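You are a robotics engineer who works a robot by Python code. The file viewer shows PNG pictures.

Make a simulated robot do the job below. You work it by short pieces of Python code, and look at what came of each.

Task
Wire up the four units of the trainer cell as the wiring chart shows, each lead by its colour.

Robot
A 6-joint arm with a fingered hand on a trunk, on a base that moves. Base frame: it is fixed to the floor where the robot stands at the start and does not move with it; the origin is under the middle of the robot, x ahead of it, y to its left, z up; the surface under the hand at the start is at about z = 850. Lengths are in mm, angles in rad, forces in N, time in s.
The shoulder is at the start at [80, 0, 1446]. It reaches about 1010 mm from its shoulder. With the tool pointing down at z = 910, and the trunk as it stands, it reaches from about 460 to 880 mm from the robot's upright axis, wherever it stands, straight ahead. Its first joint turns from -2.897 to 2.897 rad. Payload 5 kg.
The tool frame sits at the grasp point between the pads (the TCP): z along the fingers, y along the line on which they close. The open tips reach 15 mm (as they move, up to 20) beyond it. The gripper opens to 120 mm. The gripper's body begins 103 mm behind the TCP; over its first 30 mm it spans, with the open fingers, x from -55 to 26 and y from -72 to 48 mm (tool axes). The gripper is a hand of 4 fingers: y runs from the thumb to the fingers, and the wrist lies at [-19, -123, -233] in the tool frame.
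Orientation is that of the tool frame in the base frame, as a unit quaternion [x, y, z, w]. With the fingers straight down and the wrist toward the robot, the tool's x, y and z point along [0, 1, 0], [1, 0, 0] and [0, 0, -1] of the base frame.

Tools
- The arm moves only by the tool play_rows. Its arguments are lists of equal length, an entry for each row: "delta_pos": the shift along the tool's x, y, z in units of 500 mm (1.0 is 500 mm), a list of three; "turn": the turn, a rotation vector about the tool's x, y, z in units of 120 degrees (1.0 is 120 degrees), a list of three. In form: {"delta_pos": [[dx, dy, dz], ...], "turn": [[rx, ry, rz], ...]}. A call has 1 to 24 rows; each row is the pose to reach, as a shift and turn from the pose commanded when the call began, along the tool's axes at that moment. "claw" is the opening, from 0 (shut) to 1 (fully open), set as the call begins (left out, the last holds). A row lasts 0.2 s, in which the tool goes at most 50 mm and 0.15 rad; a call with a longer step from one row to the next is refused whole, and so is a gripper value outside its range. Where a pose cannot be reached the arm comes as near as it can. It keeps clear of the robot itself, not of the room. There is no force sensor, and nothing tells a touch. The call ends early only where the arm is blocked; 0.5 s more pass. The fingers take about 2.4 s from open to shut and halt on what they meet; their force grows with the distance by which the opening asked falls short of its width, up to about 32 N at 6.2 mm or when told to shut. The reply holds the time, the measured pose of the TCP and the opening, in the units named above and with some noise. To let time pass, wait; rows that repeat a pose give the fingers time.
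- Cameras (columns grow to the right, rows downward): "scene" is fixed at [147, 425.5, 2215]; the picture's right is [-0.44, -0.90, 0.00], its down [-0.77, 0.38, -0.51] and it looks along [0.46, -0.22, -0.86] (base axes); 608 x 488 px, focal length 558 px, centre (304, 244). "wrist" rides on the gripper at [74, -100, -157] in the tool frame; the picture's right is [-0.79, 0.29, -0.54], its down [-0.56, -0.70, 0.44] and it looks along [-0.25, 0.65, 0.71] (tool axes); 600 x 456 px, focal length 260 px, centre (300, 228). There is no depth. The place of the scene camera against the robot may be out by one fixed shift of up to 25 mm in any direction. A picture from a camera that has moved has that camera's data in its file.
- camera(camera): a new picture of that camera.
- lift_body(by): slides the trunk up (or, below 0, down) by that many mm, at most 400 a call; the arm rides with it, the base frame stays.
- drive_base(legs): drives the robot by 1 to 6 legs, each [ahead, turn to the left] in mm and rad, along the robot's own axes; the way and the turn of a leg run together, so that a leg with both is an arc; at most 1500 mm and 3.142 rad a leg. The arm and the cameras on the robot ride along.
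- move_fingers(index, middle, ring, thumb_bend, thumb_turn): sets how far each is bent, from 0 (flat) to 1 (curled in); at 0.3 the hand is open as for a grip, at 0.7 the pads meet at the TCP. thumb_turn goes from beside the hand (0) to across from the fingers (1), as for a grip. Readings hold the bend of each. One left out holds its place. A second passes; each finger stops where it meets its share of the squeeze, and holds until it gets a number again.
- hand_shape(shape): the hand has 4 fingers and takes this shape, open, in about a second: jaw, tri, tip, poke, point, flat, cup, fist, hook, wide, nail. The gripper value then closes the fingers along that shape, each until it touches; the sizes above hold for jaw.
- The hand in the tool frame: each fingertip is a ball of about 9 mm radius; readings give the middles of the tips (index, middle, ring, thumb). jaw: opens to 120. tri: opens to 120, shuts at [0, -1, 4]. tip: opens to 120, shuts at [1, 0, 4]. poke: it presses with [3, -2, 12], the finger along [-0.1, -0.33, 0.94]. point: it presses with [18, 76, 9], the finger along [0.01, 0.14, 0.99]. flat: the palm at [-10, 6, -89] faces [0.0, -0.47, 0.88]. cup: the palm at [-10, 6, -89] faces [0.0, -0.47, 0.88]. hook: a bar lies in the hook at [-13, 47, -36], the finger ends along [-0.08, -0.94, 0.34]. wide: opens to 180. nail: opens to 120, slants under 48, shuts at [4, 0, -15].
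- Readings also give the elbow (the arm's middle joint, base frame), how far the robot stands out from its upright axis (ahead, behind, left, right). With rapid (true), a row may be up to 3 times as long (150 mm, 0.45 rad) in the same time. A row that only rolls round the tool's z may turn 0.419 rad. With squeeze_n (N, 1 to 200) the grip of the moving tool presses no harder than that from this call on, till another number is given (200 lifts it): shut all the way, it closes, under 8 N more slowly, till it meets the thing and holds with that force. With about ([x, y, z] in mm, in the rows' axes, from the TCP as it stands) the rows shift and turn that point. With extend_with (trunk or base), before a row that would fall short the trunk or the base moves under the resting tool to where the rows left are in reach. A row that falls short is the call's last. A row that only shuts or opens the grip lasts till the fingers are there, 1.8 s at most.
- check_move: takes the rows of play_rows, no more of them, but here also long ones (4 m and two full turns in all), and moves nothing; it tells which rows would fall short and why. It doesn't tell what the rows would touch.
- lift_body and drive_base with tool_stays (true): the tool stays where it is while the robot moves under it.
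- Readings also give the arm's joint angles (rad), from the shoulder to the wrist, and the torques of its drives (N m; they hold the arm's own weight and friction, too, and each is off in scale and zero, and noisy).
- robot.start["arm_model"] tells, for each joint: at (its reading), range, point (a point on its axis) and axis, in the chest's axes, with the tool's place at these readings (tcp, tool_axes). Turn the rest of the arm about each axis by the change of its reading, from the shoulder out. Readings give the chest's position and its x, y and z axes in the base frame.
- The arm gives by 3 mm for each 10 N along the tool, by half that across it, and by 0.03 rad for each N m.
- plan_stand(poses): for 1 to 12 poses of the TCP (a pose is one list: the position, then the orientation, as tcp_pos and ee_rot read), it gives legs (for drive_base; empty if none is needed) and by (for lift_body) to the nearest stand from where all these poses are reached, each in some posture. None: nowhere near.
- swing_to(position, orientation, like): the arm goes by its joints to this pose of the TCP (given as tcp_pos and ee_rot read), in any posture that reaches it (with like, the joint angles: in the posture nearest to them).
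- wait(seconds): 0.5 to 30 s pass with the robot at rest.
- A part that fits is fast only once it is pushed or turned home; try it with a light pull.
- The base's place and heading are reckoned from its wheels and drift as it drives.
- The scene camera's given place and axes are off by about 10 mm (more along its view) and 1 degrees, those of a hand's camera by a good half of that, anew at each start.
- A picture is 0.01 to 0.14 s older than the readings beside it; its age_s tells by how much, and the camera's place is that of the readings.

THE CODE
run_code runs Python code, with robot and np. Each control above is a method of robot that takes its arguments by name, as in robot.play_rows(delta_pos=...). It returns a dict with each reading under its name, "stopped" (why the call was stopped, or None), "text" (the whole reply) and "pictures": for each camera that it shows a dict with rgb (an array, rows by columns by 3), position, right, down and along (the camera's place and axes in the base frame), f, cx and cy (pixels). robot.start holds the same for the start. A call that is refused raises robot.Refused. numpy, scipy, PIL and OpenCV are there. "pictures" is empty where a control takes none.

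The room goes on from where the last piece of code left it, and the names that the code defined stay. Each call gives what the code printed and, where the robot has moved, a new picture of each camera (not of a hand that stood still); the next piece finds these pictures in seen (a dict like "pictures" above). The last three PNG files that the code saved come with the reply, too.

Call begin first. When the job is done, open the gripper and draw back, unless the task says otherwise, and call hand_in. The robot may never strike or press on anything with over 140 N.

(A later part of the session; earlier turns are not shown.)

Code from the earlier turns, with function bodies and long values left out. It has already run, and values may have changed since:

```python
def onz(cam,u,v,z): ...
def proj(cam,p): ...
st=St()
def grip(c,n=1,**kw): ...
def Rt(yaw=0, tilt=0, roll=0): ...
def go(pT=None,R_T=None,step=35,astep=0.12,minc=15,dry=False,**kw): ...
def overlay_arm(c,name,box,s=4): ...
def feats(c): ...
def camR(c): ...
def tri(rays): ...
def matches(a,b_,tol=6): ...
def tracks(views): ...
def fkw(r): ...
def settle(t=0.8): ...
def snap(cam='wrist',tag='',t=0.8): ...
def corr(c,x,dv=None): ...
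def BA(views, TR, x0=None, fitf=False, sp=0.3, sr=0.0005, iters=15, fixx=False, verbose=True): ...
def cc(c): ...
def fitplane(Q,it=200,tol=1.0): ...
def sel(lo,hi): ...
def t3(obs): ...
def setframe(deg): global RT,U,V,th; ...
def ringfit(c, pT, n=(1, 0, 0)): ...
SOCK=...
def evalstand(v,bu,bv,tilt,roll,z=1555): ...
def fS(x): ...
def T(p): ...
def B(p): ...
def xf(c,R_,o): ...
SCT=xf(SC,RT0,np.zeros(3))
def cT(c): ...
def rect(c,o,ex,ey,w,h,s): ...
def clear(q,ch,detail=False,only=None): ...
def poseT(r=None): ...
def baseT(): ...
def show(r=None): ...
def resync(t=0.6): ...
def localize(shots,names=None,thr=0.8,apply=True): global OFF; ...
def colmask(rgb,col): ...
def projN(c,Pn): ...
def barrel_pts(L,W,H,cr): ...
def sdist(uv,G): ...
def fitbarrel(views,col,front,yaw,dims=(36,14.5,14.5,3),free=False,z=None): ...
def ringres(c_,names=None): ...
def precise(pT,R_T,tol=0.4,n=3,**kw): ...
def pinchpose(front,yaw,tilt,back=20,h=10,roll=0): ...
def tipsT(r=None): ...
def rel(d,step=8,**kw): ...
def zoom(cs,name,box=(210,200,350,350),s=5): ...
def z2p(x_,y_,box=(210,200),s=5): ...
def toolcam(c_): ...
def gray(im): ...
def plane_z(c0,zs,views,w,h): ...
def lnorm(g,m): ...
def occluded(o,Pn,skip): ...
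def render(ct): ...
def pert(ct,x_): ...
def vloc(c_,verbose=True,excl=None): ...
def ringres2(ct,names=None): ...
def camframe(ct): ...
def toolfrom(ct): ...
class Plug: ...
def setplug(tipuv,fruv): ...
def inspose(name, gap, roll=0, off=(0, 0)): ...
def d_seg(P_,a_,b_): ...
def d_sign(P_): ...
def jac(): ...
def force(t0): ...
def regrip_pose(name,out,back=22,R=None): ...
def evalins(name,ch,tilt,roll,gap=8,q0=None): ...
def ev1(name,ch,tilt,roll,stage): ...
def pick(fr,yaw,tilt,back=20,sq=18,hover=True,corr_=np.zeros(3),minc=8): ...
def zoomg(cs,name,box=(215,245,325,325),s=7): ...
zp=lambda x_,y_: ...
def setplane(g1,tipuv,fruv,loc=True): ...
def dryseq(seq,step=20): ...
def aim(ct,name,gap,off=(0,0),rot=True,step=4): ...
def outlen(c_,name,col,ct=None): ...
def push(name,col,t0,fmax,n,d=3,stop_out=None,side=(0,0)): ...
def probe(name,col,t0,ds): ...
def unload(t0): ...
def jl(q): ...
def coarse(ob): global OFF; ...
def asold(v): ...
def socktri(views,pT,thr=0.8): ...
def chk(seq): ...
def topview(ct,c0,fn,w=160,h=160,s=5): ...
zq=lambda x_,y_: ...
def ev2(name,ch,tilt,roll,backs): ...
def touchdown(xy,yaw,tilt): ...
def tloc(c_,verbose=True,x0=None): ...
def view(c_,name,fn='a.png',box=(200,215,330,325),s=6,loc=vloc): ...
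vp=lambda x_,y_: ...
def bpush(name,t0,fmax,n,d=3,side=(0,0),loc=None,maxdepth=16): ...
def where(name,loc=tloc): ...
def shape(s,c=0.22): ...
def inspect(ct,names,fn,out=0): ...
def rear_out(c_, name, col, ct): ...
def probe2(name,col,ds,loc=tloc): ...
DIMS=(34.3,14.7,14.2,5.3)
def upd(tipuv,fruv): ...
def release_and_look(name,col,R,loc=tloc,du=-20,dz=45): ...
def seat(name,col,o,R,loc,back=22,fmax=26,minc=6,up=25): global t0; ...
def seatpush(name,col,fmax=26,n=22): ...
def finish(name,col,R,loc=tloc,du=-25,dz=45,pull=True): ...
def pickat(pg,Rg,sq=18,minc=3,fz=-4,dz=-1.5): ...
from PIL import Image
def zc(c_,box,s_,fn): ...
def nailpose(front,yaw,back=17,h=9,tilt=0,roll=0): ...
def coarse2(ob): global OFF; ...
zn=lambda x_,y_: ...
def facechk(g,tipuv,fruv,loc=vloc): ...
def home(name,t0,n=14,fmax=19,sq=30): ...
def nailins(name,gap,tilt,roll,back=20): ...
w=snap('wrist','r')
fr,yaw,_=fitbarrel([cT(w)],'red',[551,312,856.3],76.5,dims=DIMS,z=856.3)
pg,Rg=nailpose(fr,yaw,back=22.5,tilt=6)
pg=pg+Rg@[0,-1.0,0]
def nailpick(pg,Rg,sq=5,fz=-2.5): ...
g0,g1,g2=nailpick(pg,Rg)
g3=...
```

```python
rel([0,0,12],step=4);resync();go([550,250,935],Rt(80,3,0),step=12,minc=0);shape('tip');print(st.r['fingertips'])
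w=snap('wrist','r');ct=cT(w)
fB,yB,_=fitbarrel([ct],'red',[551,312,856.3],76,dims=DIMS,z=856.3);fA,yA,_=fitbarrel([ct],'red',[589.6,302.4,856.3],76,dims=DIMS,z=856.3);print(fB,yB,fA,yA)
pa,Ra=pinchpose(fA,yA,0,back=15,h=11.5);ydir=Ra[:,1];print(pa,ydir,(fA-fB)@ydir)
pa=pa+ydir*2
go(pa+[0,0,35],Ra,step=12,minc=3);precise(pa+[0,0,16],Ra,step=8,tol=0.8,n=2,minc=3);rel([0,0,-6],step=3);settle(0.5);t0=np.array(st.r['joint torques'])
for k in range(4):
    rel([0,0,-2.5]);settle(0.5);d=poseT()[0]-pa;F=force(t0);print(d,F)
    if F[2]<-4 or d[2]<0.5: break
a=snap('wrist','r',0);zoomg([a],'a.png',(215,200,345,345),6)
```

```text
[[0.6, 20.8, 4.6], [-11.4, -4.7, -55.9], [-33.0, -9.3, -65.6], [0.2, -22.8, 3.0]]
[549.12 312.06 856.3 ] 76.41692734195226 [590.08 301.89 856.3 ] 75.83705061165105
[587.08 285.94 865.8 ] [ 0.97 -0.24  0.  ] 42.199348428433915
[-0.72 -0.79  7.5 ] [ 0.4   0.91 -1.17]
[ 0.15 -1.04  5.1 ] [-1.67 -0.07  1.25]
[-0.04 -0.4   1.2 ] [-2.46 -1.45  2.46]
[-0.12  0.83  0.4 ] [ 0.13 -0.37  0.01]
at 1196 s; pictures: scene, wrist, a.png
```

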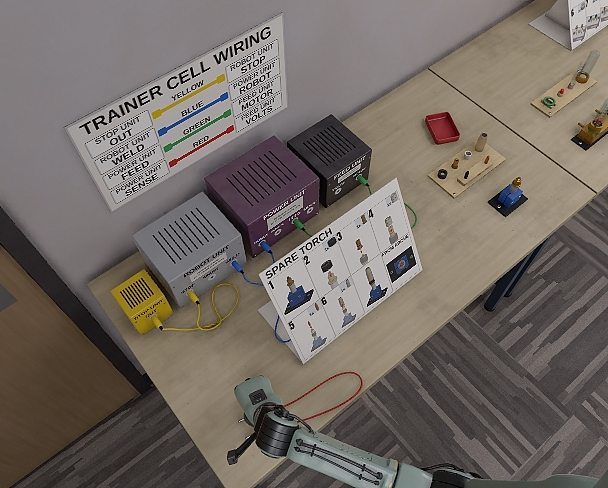

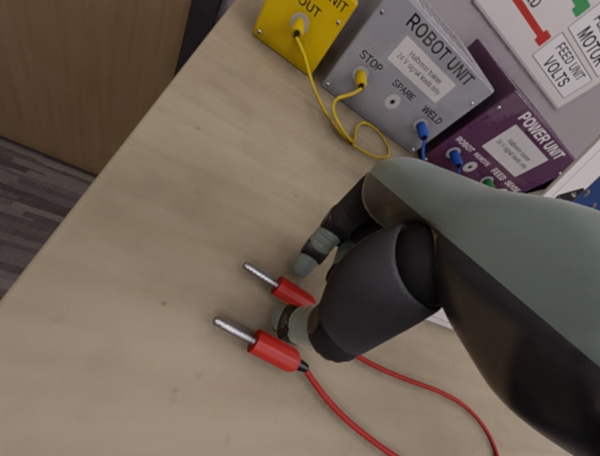

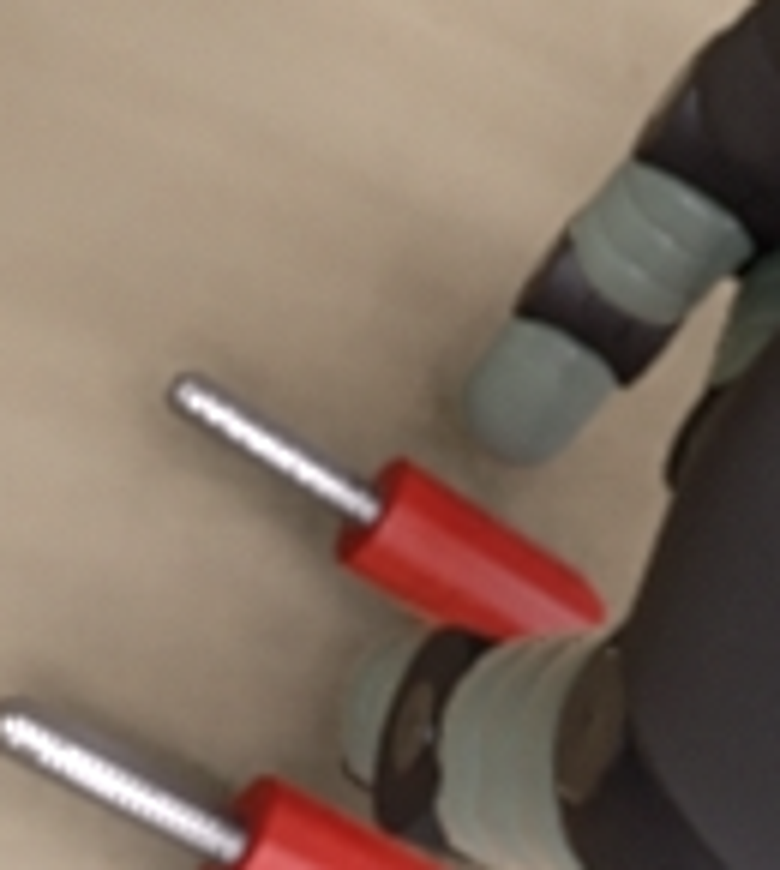

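```python
rel([0,0,-1.5]);grip(0.0,3,squeeze_n=8);print(st.r['grip_width']);rel([0,0,3]);rel([36,0,0],step=4);rel([0,0,-3]);settle(0.5);grip(0.22,2);resync()
go(poseT()[0]+[0,0,40],None,step=8,minc=-3);go([550,245,935],Rt(85,6,0),step=12,minc=5)
st.r=robot.hand_shape(shape='nail');grip(0.22,2)
w=snap('wrist','r');ct=cT(w);tv=topview(ct,[575,290],'a.png')
fB,yB,_=fitbarrel([ct],'red',fB,yB,dims=DIMS,z=856.3);print(fB,yB)
```

```text
14.2
[549.12 313.01 856.3 ] 76.7485599167071
at 1212 s; pictures: scene, wrist, a.png
```

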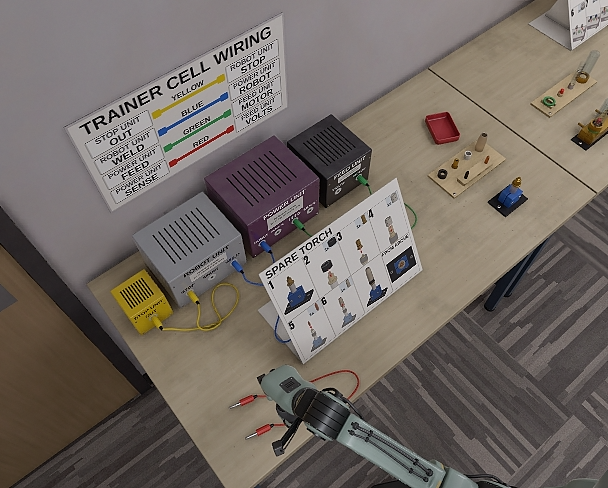

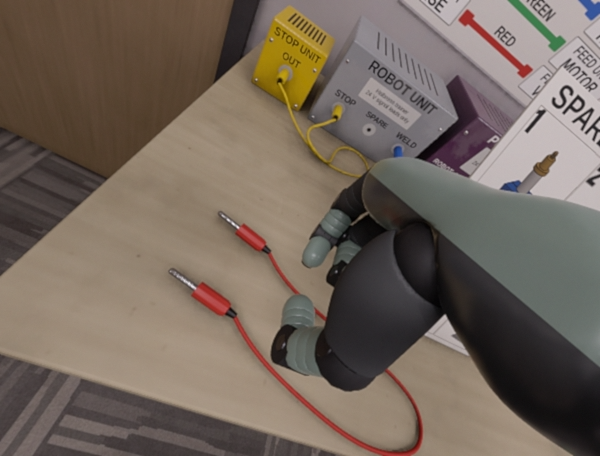

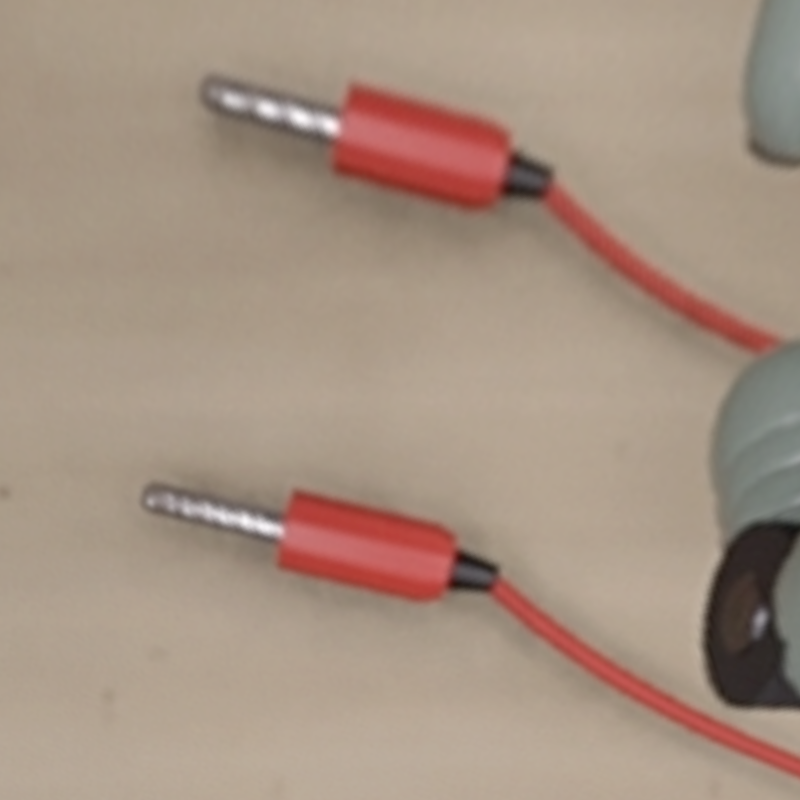

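```python
pg,Rg=nailpose(fB,yB,back=22.5,tilt=6)
resync();go(pg+[0,0,40],Rg,step=12,minc=5)
g0,g1,g2=nailpick(pg,Rg)
if g1 is not None:
    grip(0.0,3,squeeze_n=18);g3=snap('wrist','g3');print(st.r['grip_width'],st.r['fingertips'])
    zoomg([g0,g1],'a.png',(215,225,325,325),7);zoomg([g2,g3],'b.png',(215,225,325,325),7)
```

```text
[ 0.23 -0.84  5.39] [ 0.11 -0.19  0.64] [0. 0. 0. 0. 0. 0.]
[ 0.47 -2.31  3.79] [ 0.71 -0.09  0.65] [0. 0. 0. 0. 0. 0.]
[-0.45 -1.23  2.49] [ 0.66 -0.18  0.32] [0. 0. 0. 0. 0. 0.]
[-0.07 -1.4   0.59] [0.26 0.11 0.33] [0. 0. 0. 0. 0. 0.]
[-1.05 -0.61  0.89] [ 1.3  -0.12 -0.8 ] [0. 0. 0. 0. 0. 0.]
[-0.85 -0.65  0.49] [ 0.86  0.11 -2.68] [0. 0. 0. 0. 0. 0.]
11.3 [[5.9, 13.5, -15.6], [-11.9, -3.7, -66.8], [-32.9, -6.0, -76.5], [3.8, -17.3, -17.2]] [ 0.98  0.44 -2.38]
11.2 [[5.9, 13.5, -15.6], [-11.9, -3.7, -66.8], [-32.9, -6.0, -76.5], [3.8, -17.3, -17.2]]
9.4 [[5.5, 12.5, -15.5], [-12.3, -2.8, -68.8], [-32.2, -4.9, -78.4], [3.0, -15.7, -17.3]]
at 1233 s; pictures: scene, wrist, a.png, b.png
```

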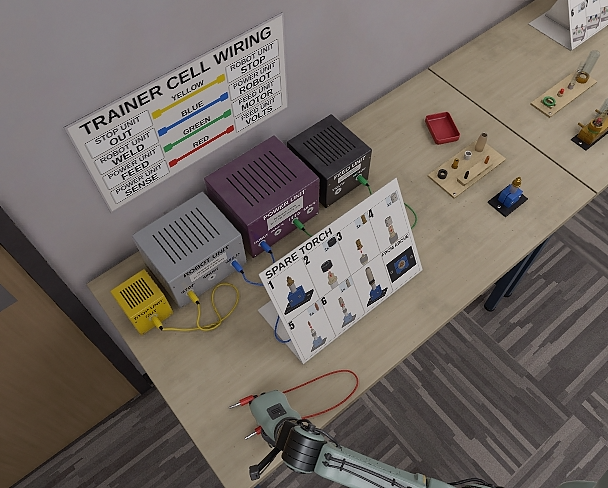

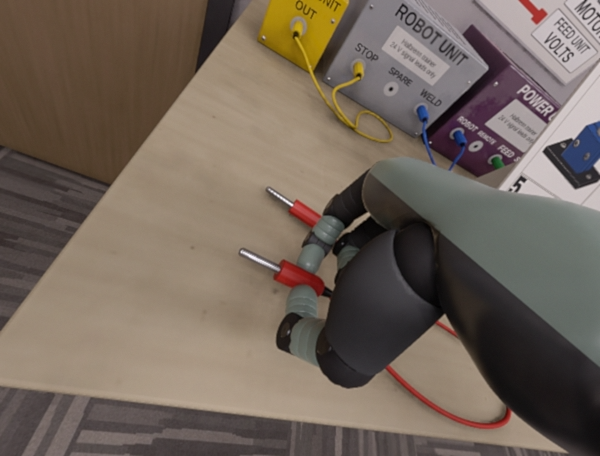

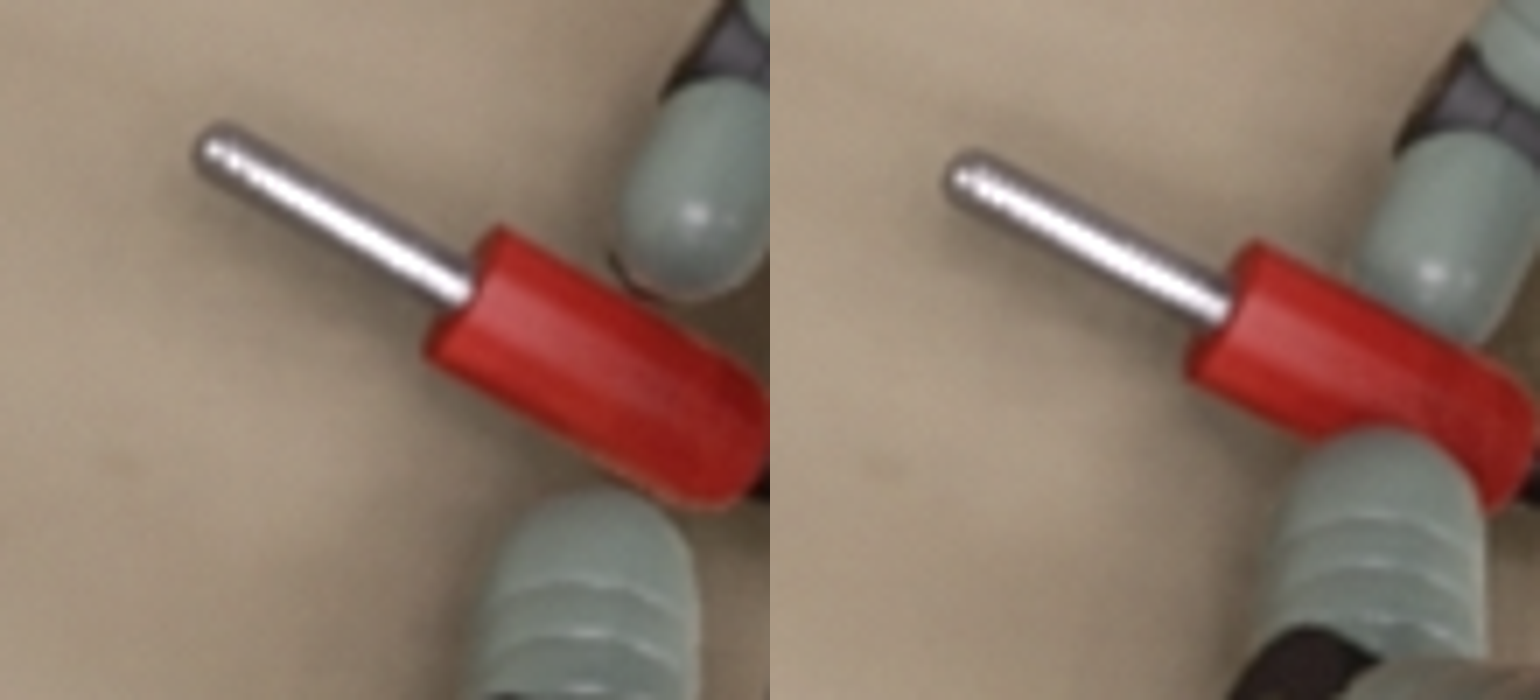

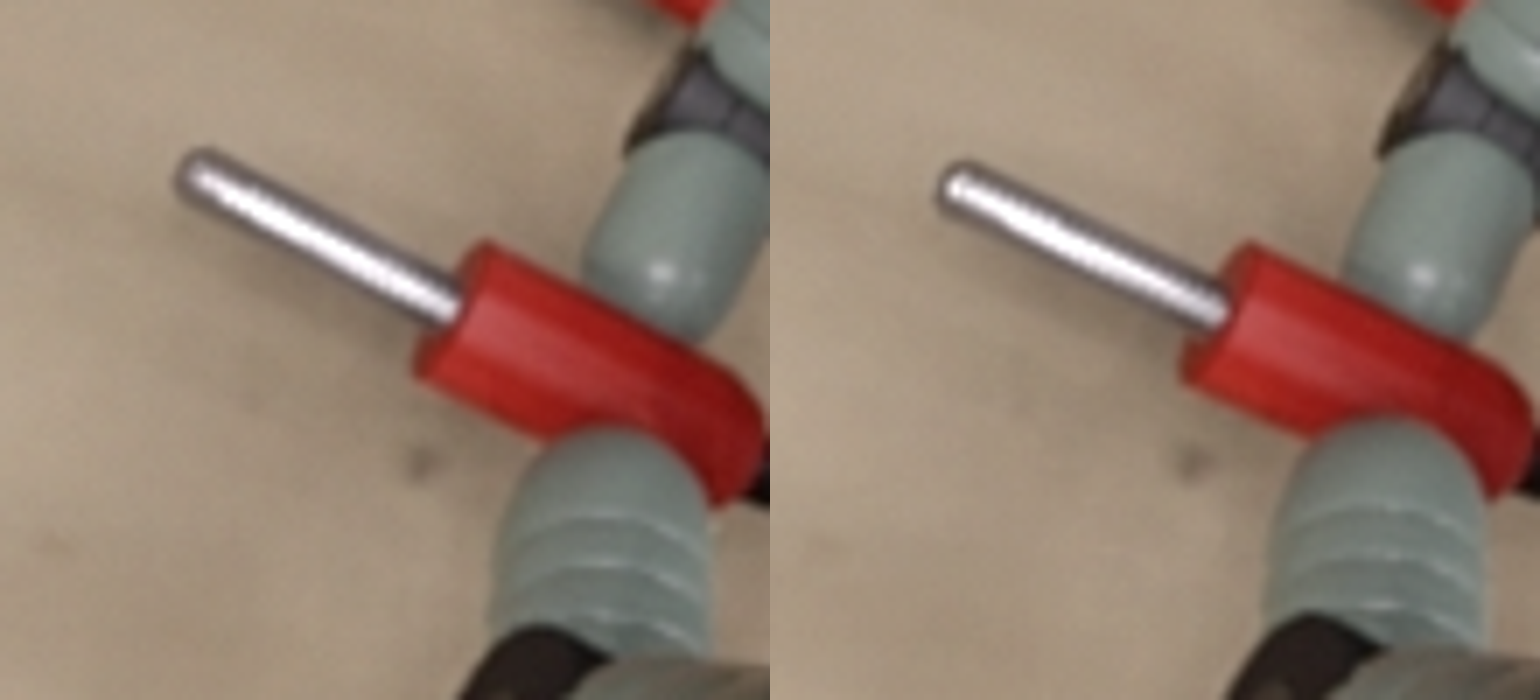

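```python
facechk(g1,zq(174,168),zq(451,310))
setplane(g1,zq(174,168),zq(451,310));setplug(zq(167,178),zq(446,312));gR=g3
seq=[([570,260,960],Rt(70,8,0)),([585,170,1040],Rt(50,14,0)),([585,40,1080],Rt(25,20,0)),([585,-100,1080],Rt(15,22,0))]
dryseq(seq);ss=[]
for p_,R_ in seq:
    go(p_,R_,step=10,astep=0.06,minc=8);ss.append(snap('scene','d',0.5))
Image.fromarray(np.hstack([k['rgb'][290:488,215:415] for k in ss])).resize((2000,495),Image.BICUBIC).save('b.png');print(st.r['grip_width'])
```

```text
858 len 30.6 axis tool [ 1.   -0.08  0.05] yaw 81.5 face angle -16.3
856.3 len 30.4 axis tool [ 0.99 -0.05  0.1 ] yaw 79.6 face angle -12.5
854 len 30.4 axis tool [ 0.98 -0.    0.18] yaw 76.9 face angle -7.5
852.3 len 30.5 axis tool [0.97 0.03 0.23] yaw 74.9 face angle -3.7
vloc {'stopF': 2, 'robF': 64, 'powF': 32} med px 0.11 dpos [-0.11 -1.54  3.46] drot [2.35 2.84 2.59]
in hand: tip [55.2  -3.11 -5.53] front [24.95 -1.68 -8.59] len 30.4 axis [ 0.99 -0.05  0.1 ]
in hand: tip [55.29 -4.44 -5.51] front [25.34 -2.16 -8.55] len 30.2 axis [ 0.99 -0.08  0.1 ]
[570 260 960] (38, 'thumb2', 'table') 0.0 0.05 [-1.99  0.2   0.    1.7  -0.37 -1.35  0.83]
[ 585  170 1040] (97, 'fing', 'sign') 0.0 0.04 [-1.86  0.21  0.    1.91 -0.42 -1.56  0.98]
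[ 585   40 1080] (99, 'fing', 'sign') 0.0 0.03 [-1.67  0.21  0.    2.01 -0.51 -1.67  1.18]
[ 585 -100 1080] (125, 'fing', 'sign') 0.0 0.04 [-1.39  0.23  0.    1.97 -0.44 -1.59  1.13]
8.2
at 1247 s; pictures: scene, wrist, b.png
```

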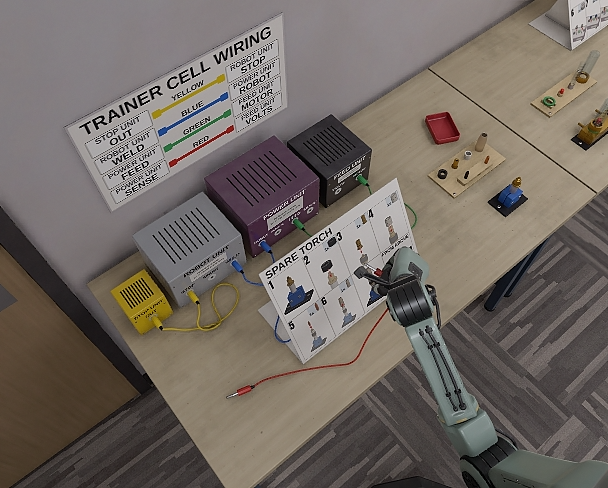

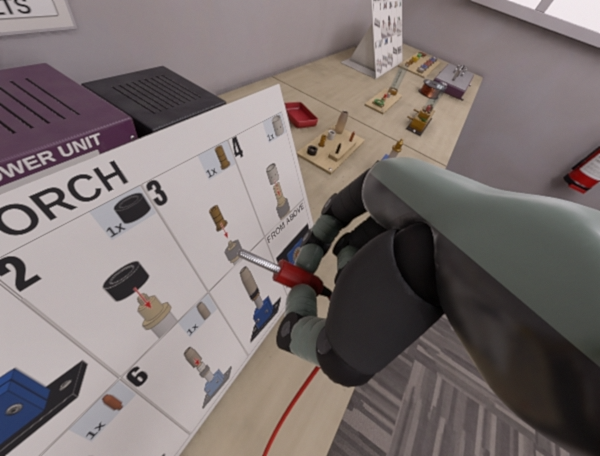

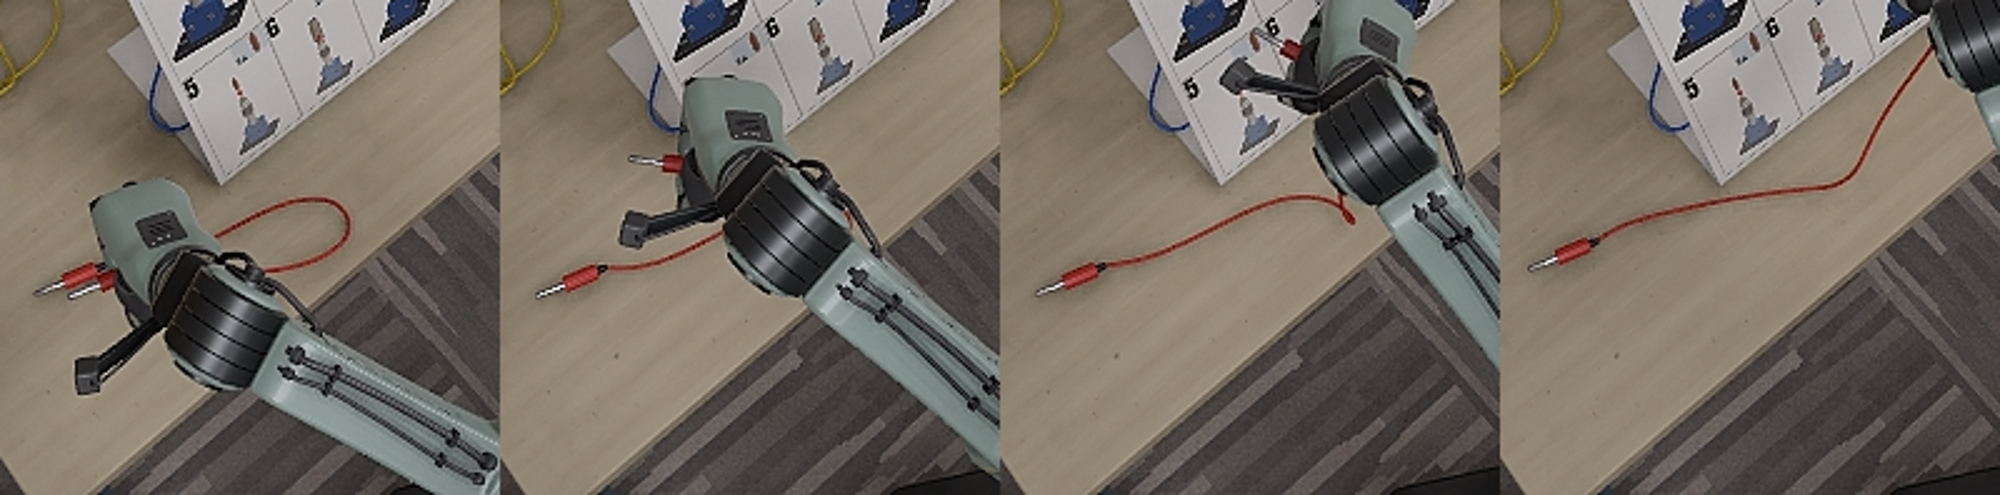

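```python
ss=[]
for k in range(2):
    r=robot.drive_base(legs=[[190,0]]);resync(0.5);print(r['stopped'],poseT()[0],baseT(),st.r['grip_width']);ss.append(snap('scene','d',0))
    if k==0: zc(ss[0],(215,230,475,430),4,'b.png')
w=snap('wrist','l',0);zoomg([gR,w],'a.png',(215,225,325,325),7)
```

```text
None [ 590.69 -297.27 1077.1 ] (array([ 30.59, -56.66]), np.float64(-88.75504231773171)) 8.2
None [ 594.69 -487.42 1078.  ] (array([  34.19, -252.94]), np.float64(-88.81233809724478)) 8.2
at 1254 s; pictures: scene, wrist, b.png, a.png
```

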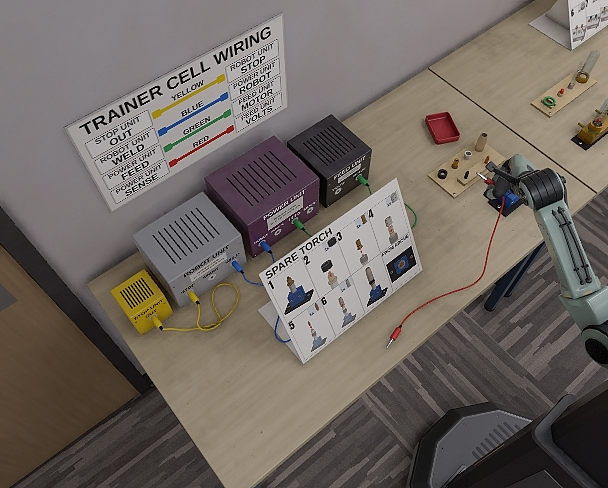

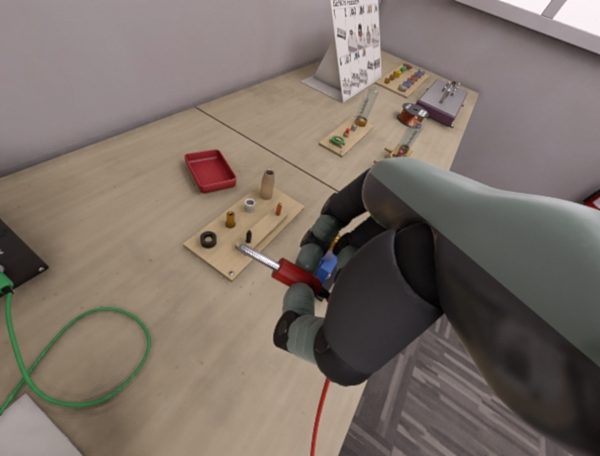

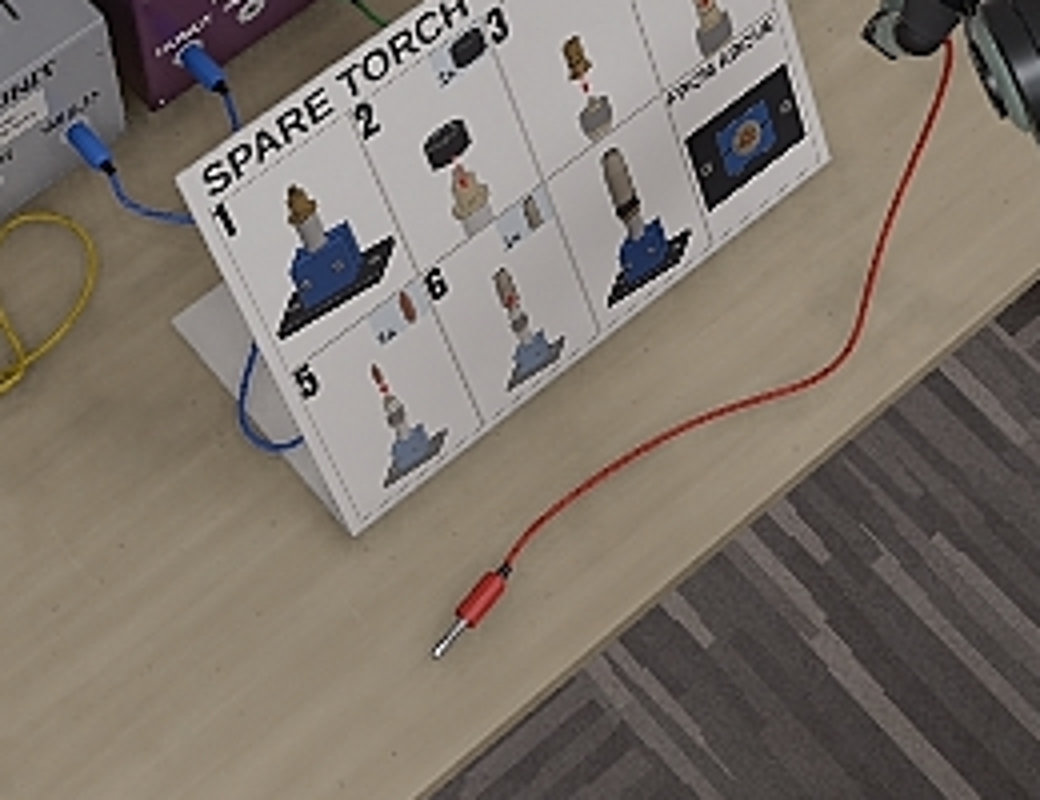

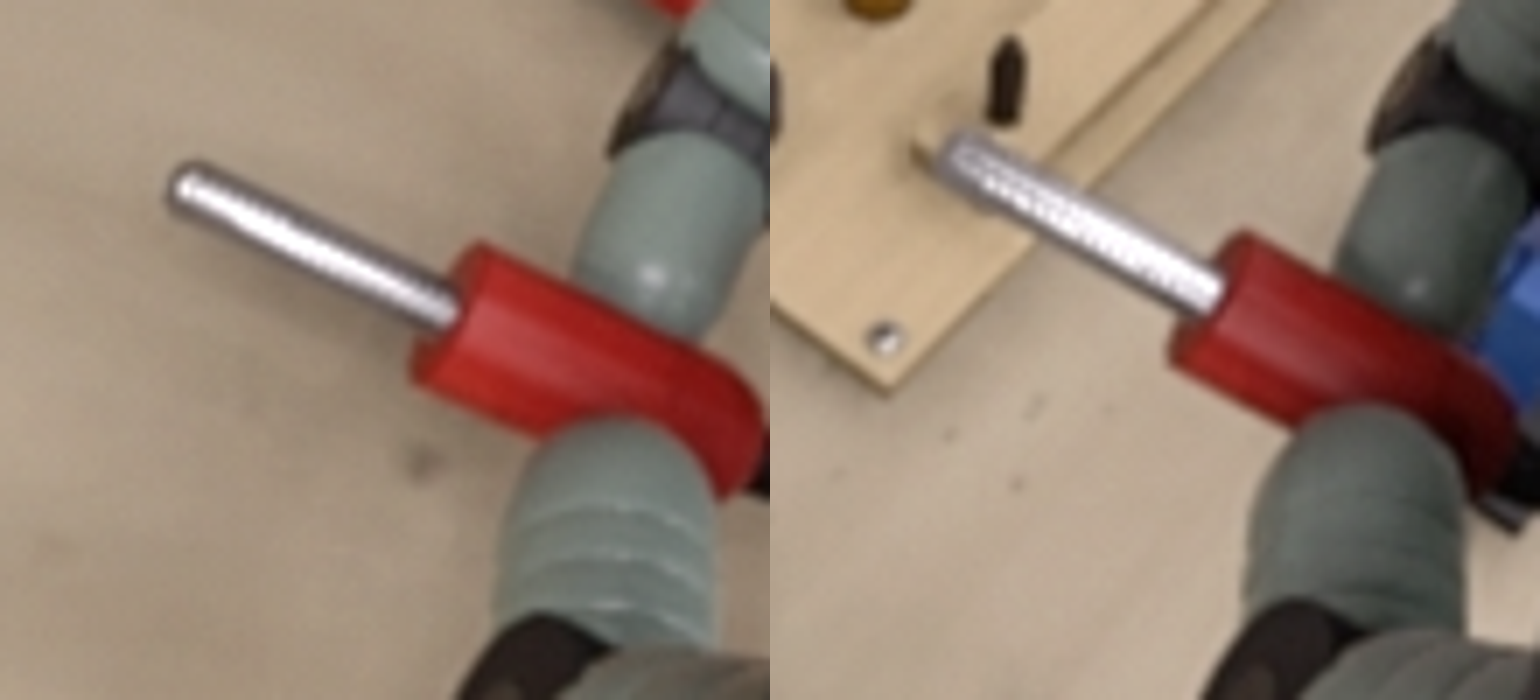

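```python
go([650,-490,1110],Rt(10,25,0),step=10,astep=0.05)
r=robot.drive_base(legs=[[187,0]],tool_stays=True);resync();robot.lift_body(by=1558-st.r['chest position'][2]);resync();print(poseT()[0],baseT(),st.r['chest position'])
seq=[([660,-510,1220],Rt(10,30,0)),([660,-540,1290],Rt(10,36,0)),([665,-570,1330],Rt(10,40,0))]
dryseq(seq);ss=[snap('scene','d',0)]
for p_,R_ in seq:
    go(p_,R_,step=8,astep=0.05,minc=8);ss.append(snap('scene','d',0.5))
Image.fromarray(np.hstack([k['rgb'][150:360,370:540] for k in ss])).resize((2040,630),Image.BICUBIC).save('b.png');print(st.r['grip_width'])
```

```text
[ 650.77 -495.94 1159.5 ] (array([  38.86, -442.7 ]), np.float64(-88.52585919967937)) [83.0, -437.0, 1559.4]
[ 660 -510 1220] (210, 'thumb2', 'sign') 0.0 0.03 [-1.77  0.43  0.    1.9  -0.69 -1.78  1.45]
[ 660 -540 1290] (249, 'thumb2', 'sign') 0.0 0.04 [-1.71  0.48  0.    2.03 -0.66 -1.82  1.37]
[ 665 -570 1330] (310, 'thumb2', 'sign') 0.0 0.02 [-1.64  0.52  0.    2.09 -0.61 -1.81  1.33]
8.2
at 1270 s; pictures: scene, wrist
```

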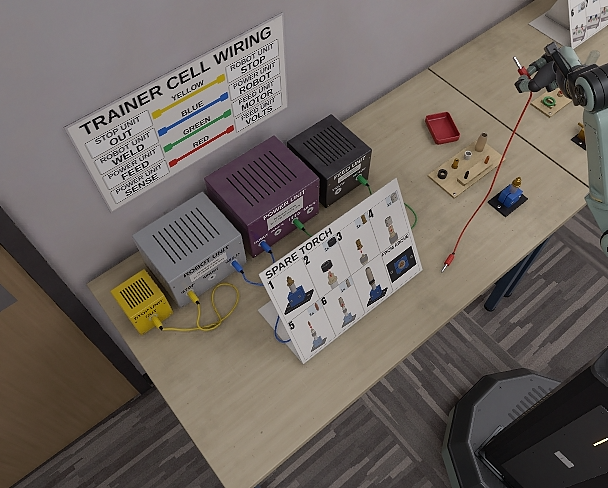

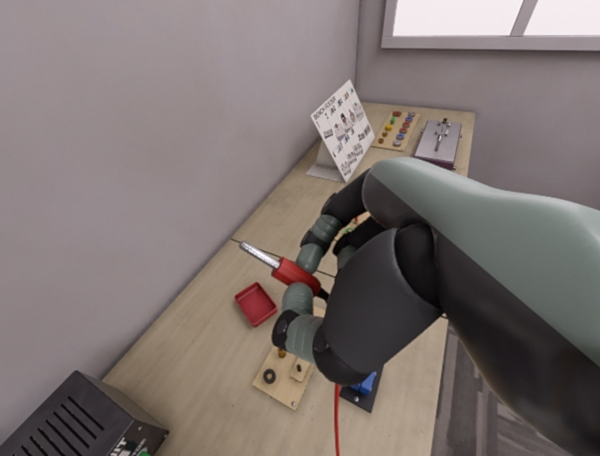

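```python
print(onz(SCT,449,262,856))
seq=[([730,-560,1350],Rt(5,42,0)),([800,-530,1365],Rt(0,44,0)),([860,-505,1370],Rt(0,45,0))]
dryseq(seq);ss=[]
for p_,R_ in seq:
    go(p_,R_,step=8,astep=0.05,minc=8);ss.append(snap('scene','d',0.5))
hd0=baseT()[1];r=robot.drive_base(legs=[[0,float(np.radians(-hd0))]],tool_stays=True);print(r['stopped']);resync();print(poseT()[0],baseT(),st.r['joint angles'],st.r['grip_width'])
ss.append(snap('scene','d',0))
Image.fromarray(np.hstack([k['rgb'][130:290,370:510] for k in ss])).resize((1960,560),Image.BICUBIC).save('c.png')
```

```text
[ 580.   -373.85  856.  ]
[ 730 -560 1350] (330, 'thumb2', 'sign') 0.0 0.06 [-1.68  0.66  0.    1.85 -0.69 -1.75  1.47]
[ 800 -530 1365] (320, 'thumb2', 'sign') 0.0 0.09 [-1.74  0.82  0.    1.53 -0.77 -1.66  1.67]
[ 860 -505 1370] (307, 'fing', 'wall') 0.0 0.08 [-1.76  0.96  0.    1.23 -0.78 -1.55  1.8 ]
None
[ 860.67 -491.76 1369.1 ] (array([  38.24, -438.83]), np.float64(1.0274441792682985)) [-0.105, 0.771, 0.0, 1.648, -0.716, -1.665, 1.581] 8.4
at 1293 s; pictures: scene, wrist, c.png
```

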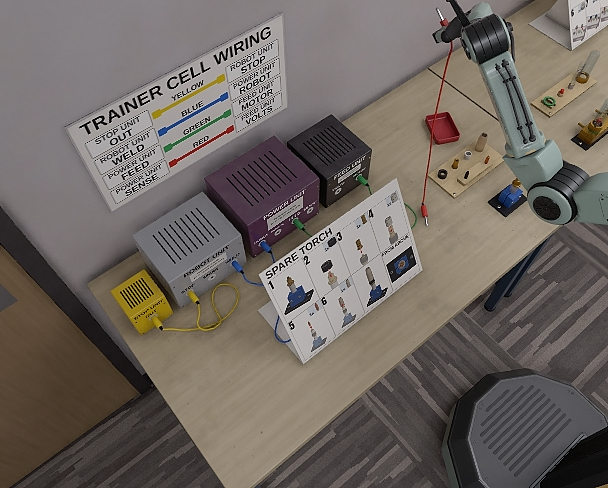

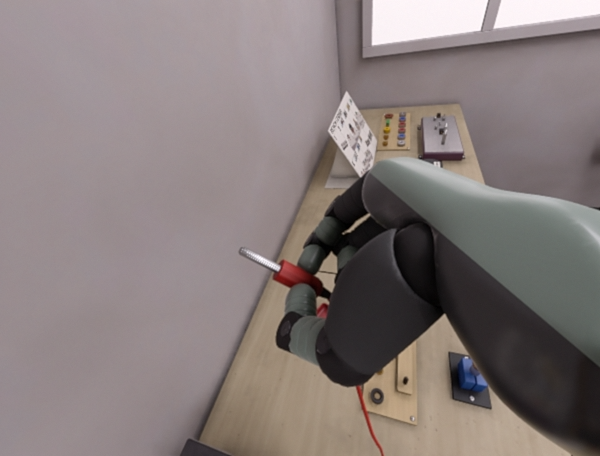

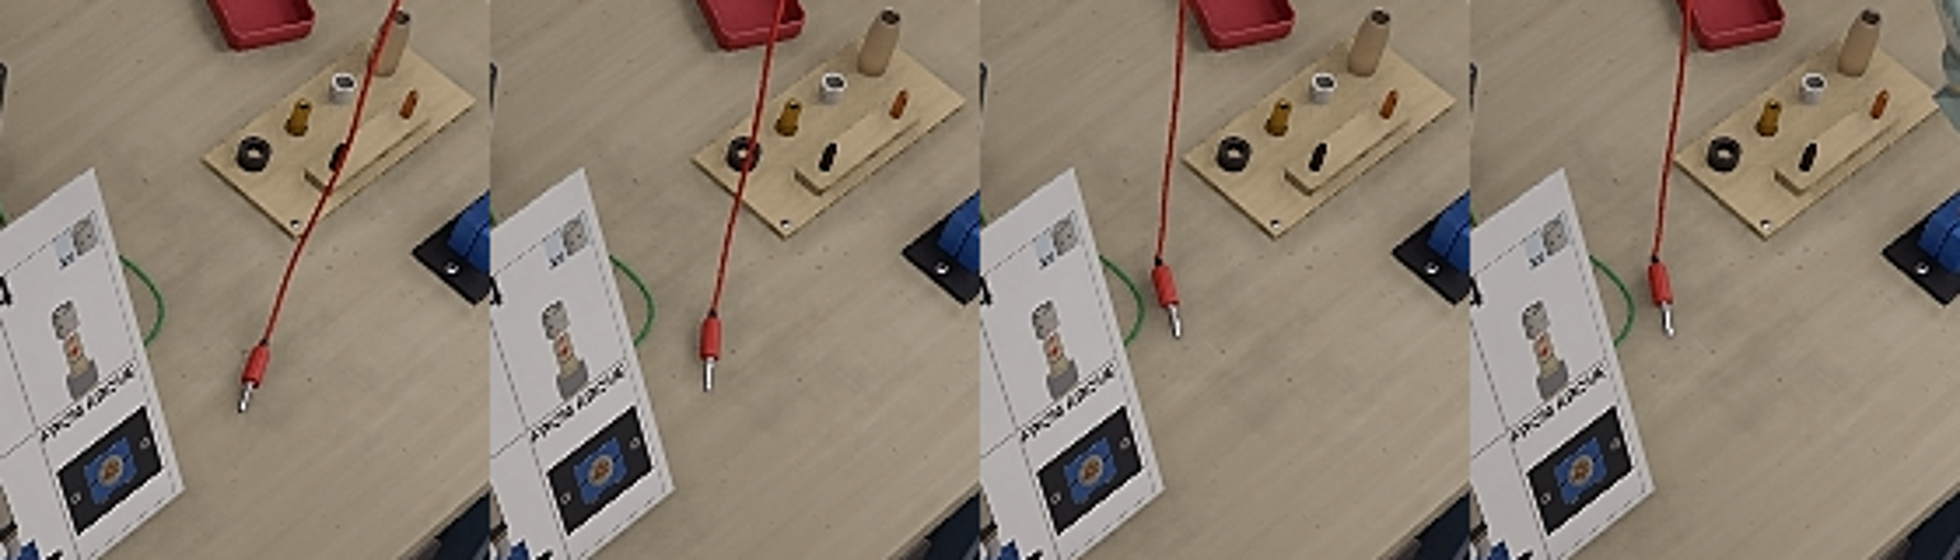

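```python
go([860,-500,1369],Rt(0,45,0),step=8)
ss=[]
for d_ in(100,75):
    r=robot.drive_base(legs=[[d_,0]]);resync(0.5);print(r['stopped'],poseT()[0],baseT(),st.r['grip_width']);ss.append(snap('scene','d',0))
Image.fromarray(np.hstack([k['rgb'][100:260,330:490] for k in ss])).resize((1600,800),Image.BICUBIC).save('c.png')
```

```text
None [ 960.74 -499.21 1368.7 ] (array([ 138.79, -435.79]), np.float64(0.39719060462439226)) 8.4
None [1035.65 -500.26 1368.8 ] (array([ 214.47, -439.33]), np.float64(0.7409652817028864)) 8.6
at 1299 s; pictures: scene, wrist, c.png
```

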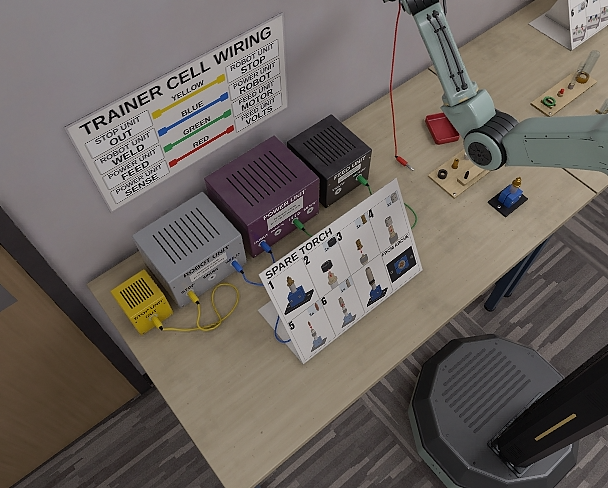

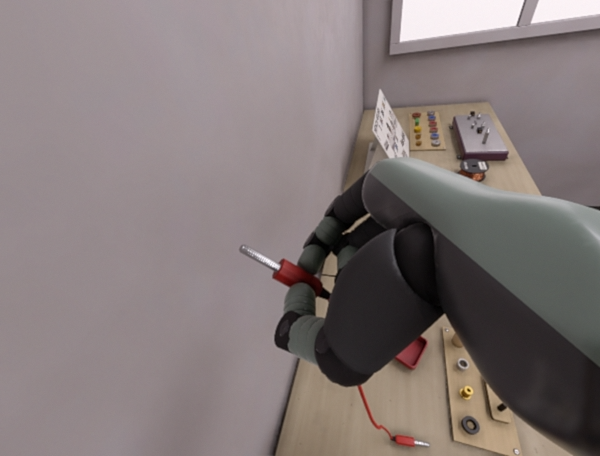

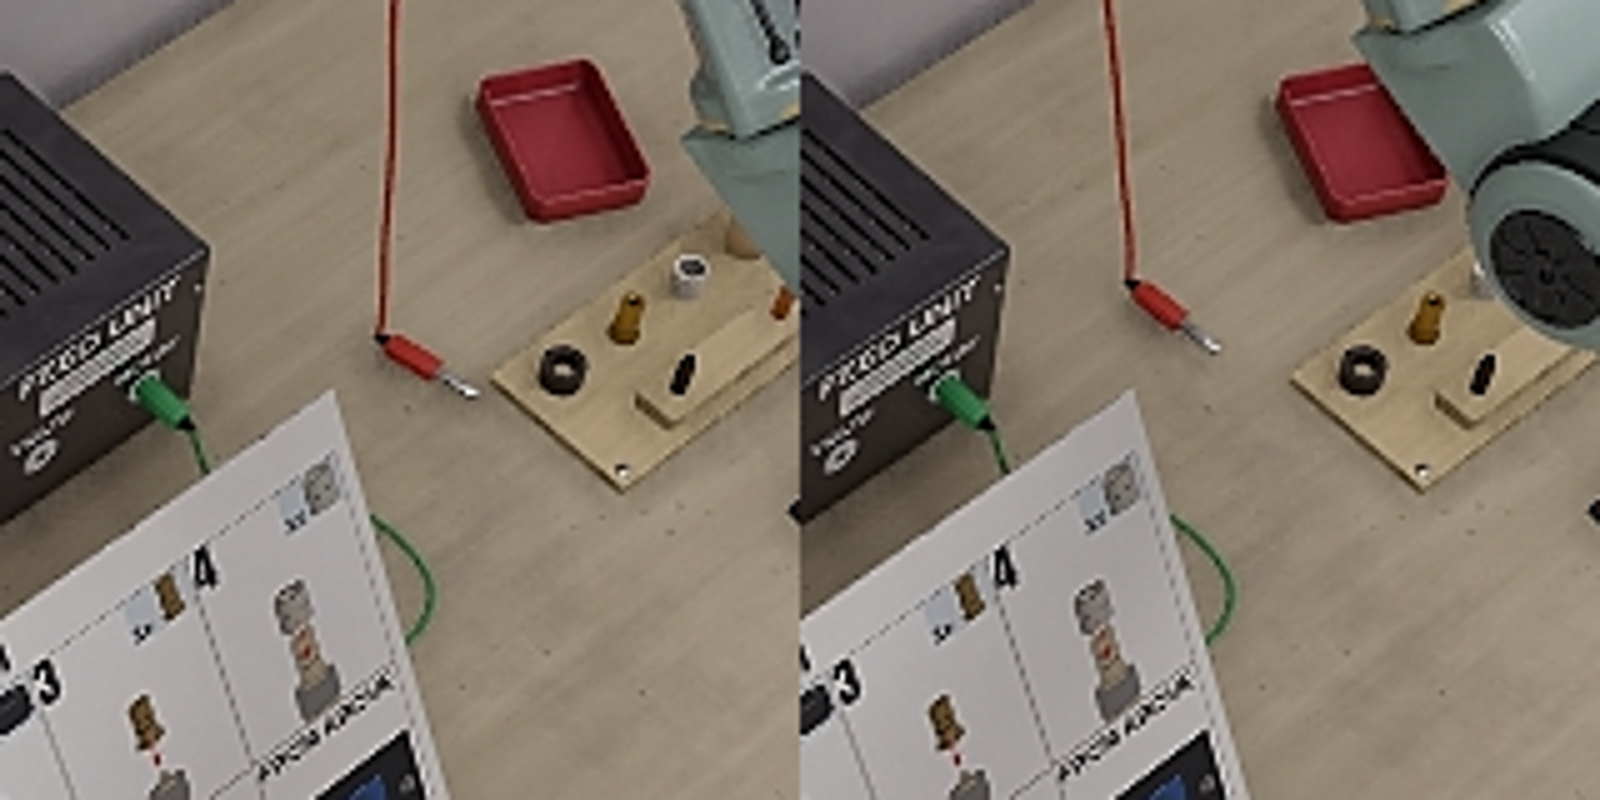

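```python
seq=[([1000,-445,1352],Rt(0,40,5)),([960,-385,1315],Rt(0,34,10)),([930,-325,1268],Rt(0,27,15)),([915,-280,1210],Rt(0,20,20))]
dryseq(seq);ss=[]
for p_,R_ in seq:
    go(p_,R_,step=7,astep=0.04,minc=20);ss.append(snap('scene','d',0.5))
Image.fromarray(np.hstack([k['rgb'][110:240,340:470] for k in ss])).resize((2080,520),Image.BICUBIC).save('c.png')
w=snap('wrist','l',0);print({k:proj(cT(w),SOCK[k]).round() for k in SOCK});Image.fromarray(w['rgb']).resize((1200,912),Image.BICUBIC).save('a.png')
```

```text
[1000 -445 1352] (139, 'fing', 'wall') 0.0 0.05 [-0.17  0.75  0.    1.72 -0.71 -1.84  1.6 ]
[ 960 -385 1315] (173, 'fing', 'wall') 0.0 0.03 [-0.26  0.71  0.    1.76 -0.69 -1.99  1.65]
[ 930 -325 1268] (185, 'upper', 'sign') 19.7 0.02 [-0.33  0.65  0.    1.73 -0.6  -2.01  1.75]
[ 915 -280 1210] (154, 'fing', 'sign') 22.1 0.04 [-0.36  0.63  0.    1.63 -0.46 -2.01  1.85]
NOT MOVED (187, 'upper', 'sign') 18.9 0.01 [-0.33  0.66  0.    1.72 -0.6  -2.01  1.75]
Traceback (most recent call last):
  File "code176", line 4, in <module>
    go(p_,R_,step=7,astep=0.04,minc=20);ss.append(snap('scene','d',0.5))
    ~~^^^^^^^^^^^^^^^^^^^^^^^^^^^^^^^^^
  File "code6", line 16, in go
    if not dry: raise RuntimeError('unsafe')
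                ^^^^^^^^^^^^^^^^^^^^^^^^^^^^
RuntimeError: unsafe
at 1306 s; pictures: scene, wrist
```

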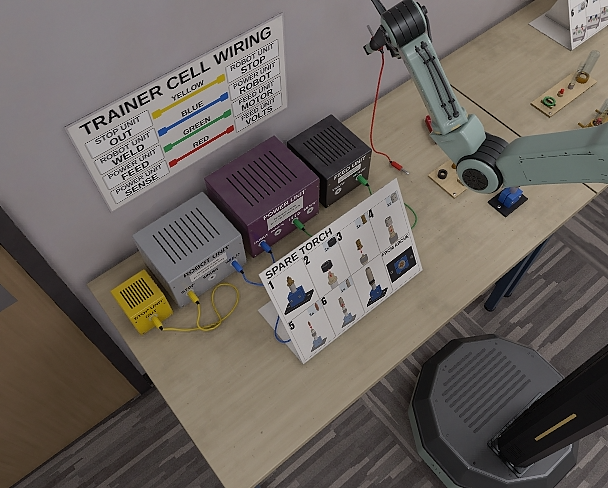

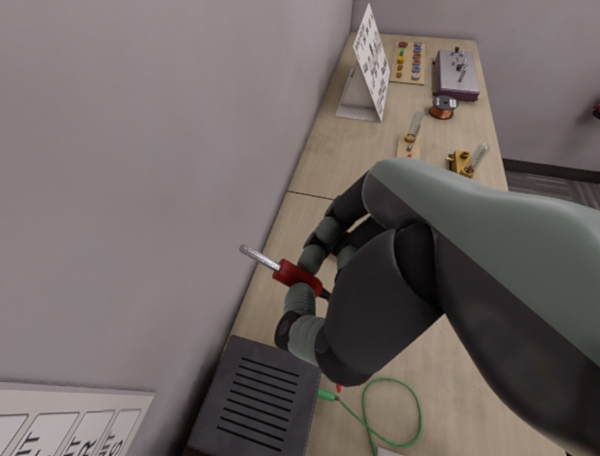

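```python
seq=[([930,-325,1268],Rt(0,35,10)),([915,-280,1210],Rt(0,29,12)),([900,-260,1140],Rt(0,24,12))]
dryseq(seq);ss=[]
for p_,R_ in seq:
    go(p_,R_,step=7,astep=0.04,minc=20);ss.append(snap('scene','d',0.5))
Image.fromarray(np.hstack([k['rgb'][110:240,340:470] for k in ss])).resize((1560,520),Image.BICUBIC).save('c.png')
w=snap('wrist','l',0);print({k:proj(cT(w),SOCK[k]).round() for k in SOCK});Image.fromarray(w['rgb']).resize((1200,912),Image.BICUBIC).save('a.png')
```

```text
[ 930 -325 1268] (187, 'upper', 'sign') 0.0 0.03 [-0.38  0.61  0.    1.77 -0.73 -1.96  1.78]
[ 915 -280 1210] (151, 'fing', 'sign') 0.0 0.03 [-0.44  0.59  0.    1.67 -0.67 -1.98  1.88]
[ 900 -260 1140] (95, 'fing', 'sign') 0.0 0.03 [-0.47  0.54  0.    1.56 -0.61 -1.93  1.96]
{'OUT': array([-282., 1717.]), 'STOP': array([ -38., 1095.]), 'SPARE': array([ 49., 869.]), 'WELD': array([111., 712.]), 'ROBOT': array([170., 561.]), 'REMOTE': array([196., 494.]), 'FEED': array([220., 433.]), 'SENSE': array([238., 386.]), 'VOLTS': array([267., 313.]), 'MOTOR': array([284., 269.])}
at 1316 s; pictures: scene, wrist, c.png, a.png
```

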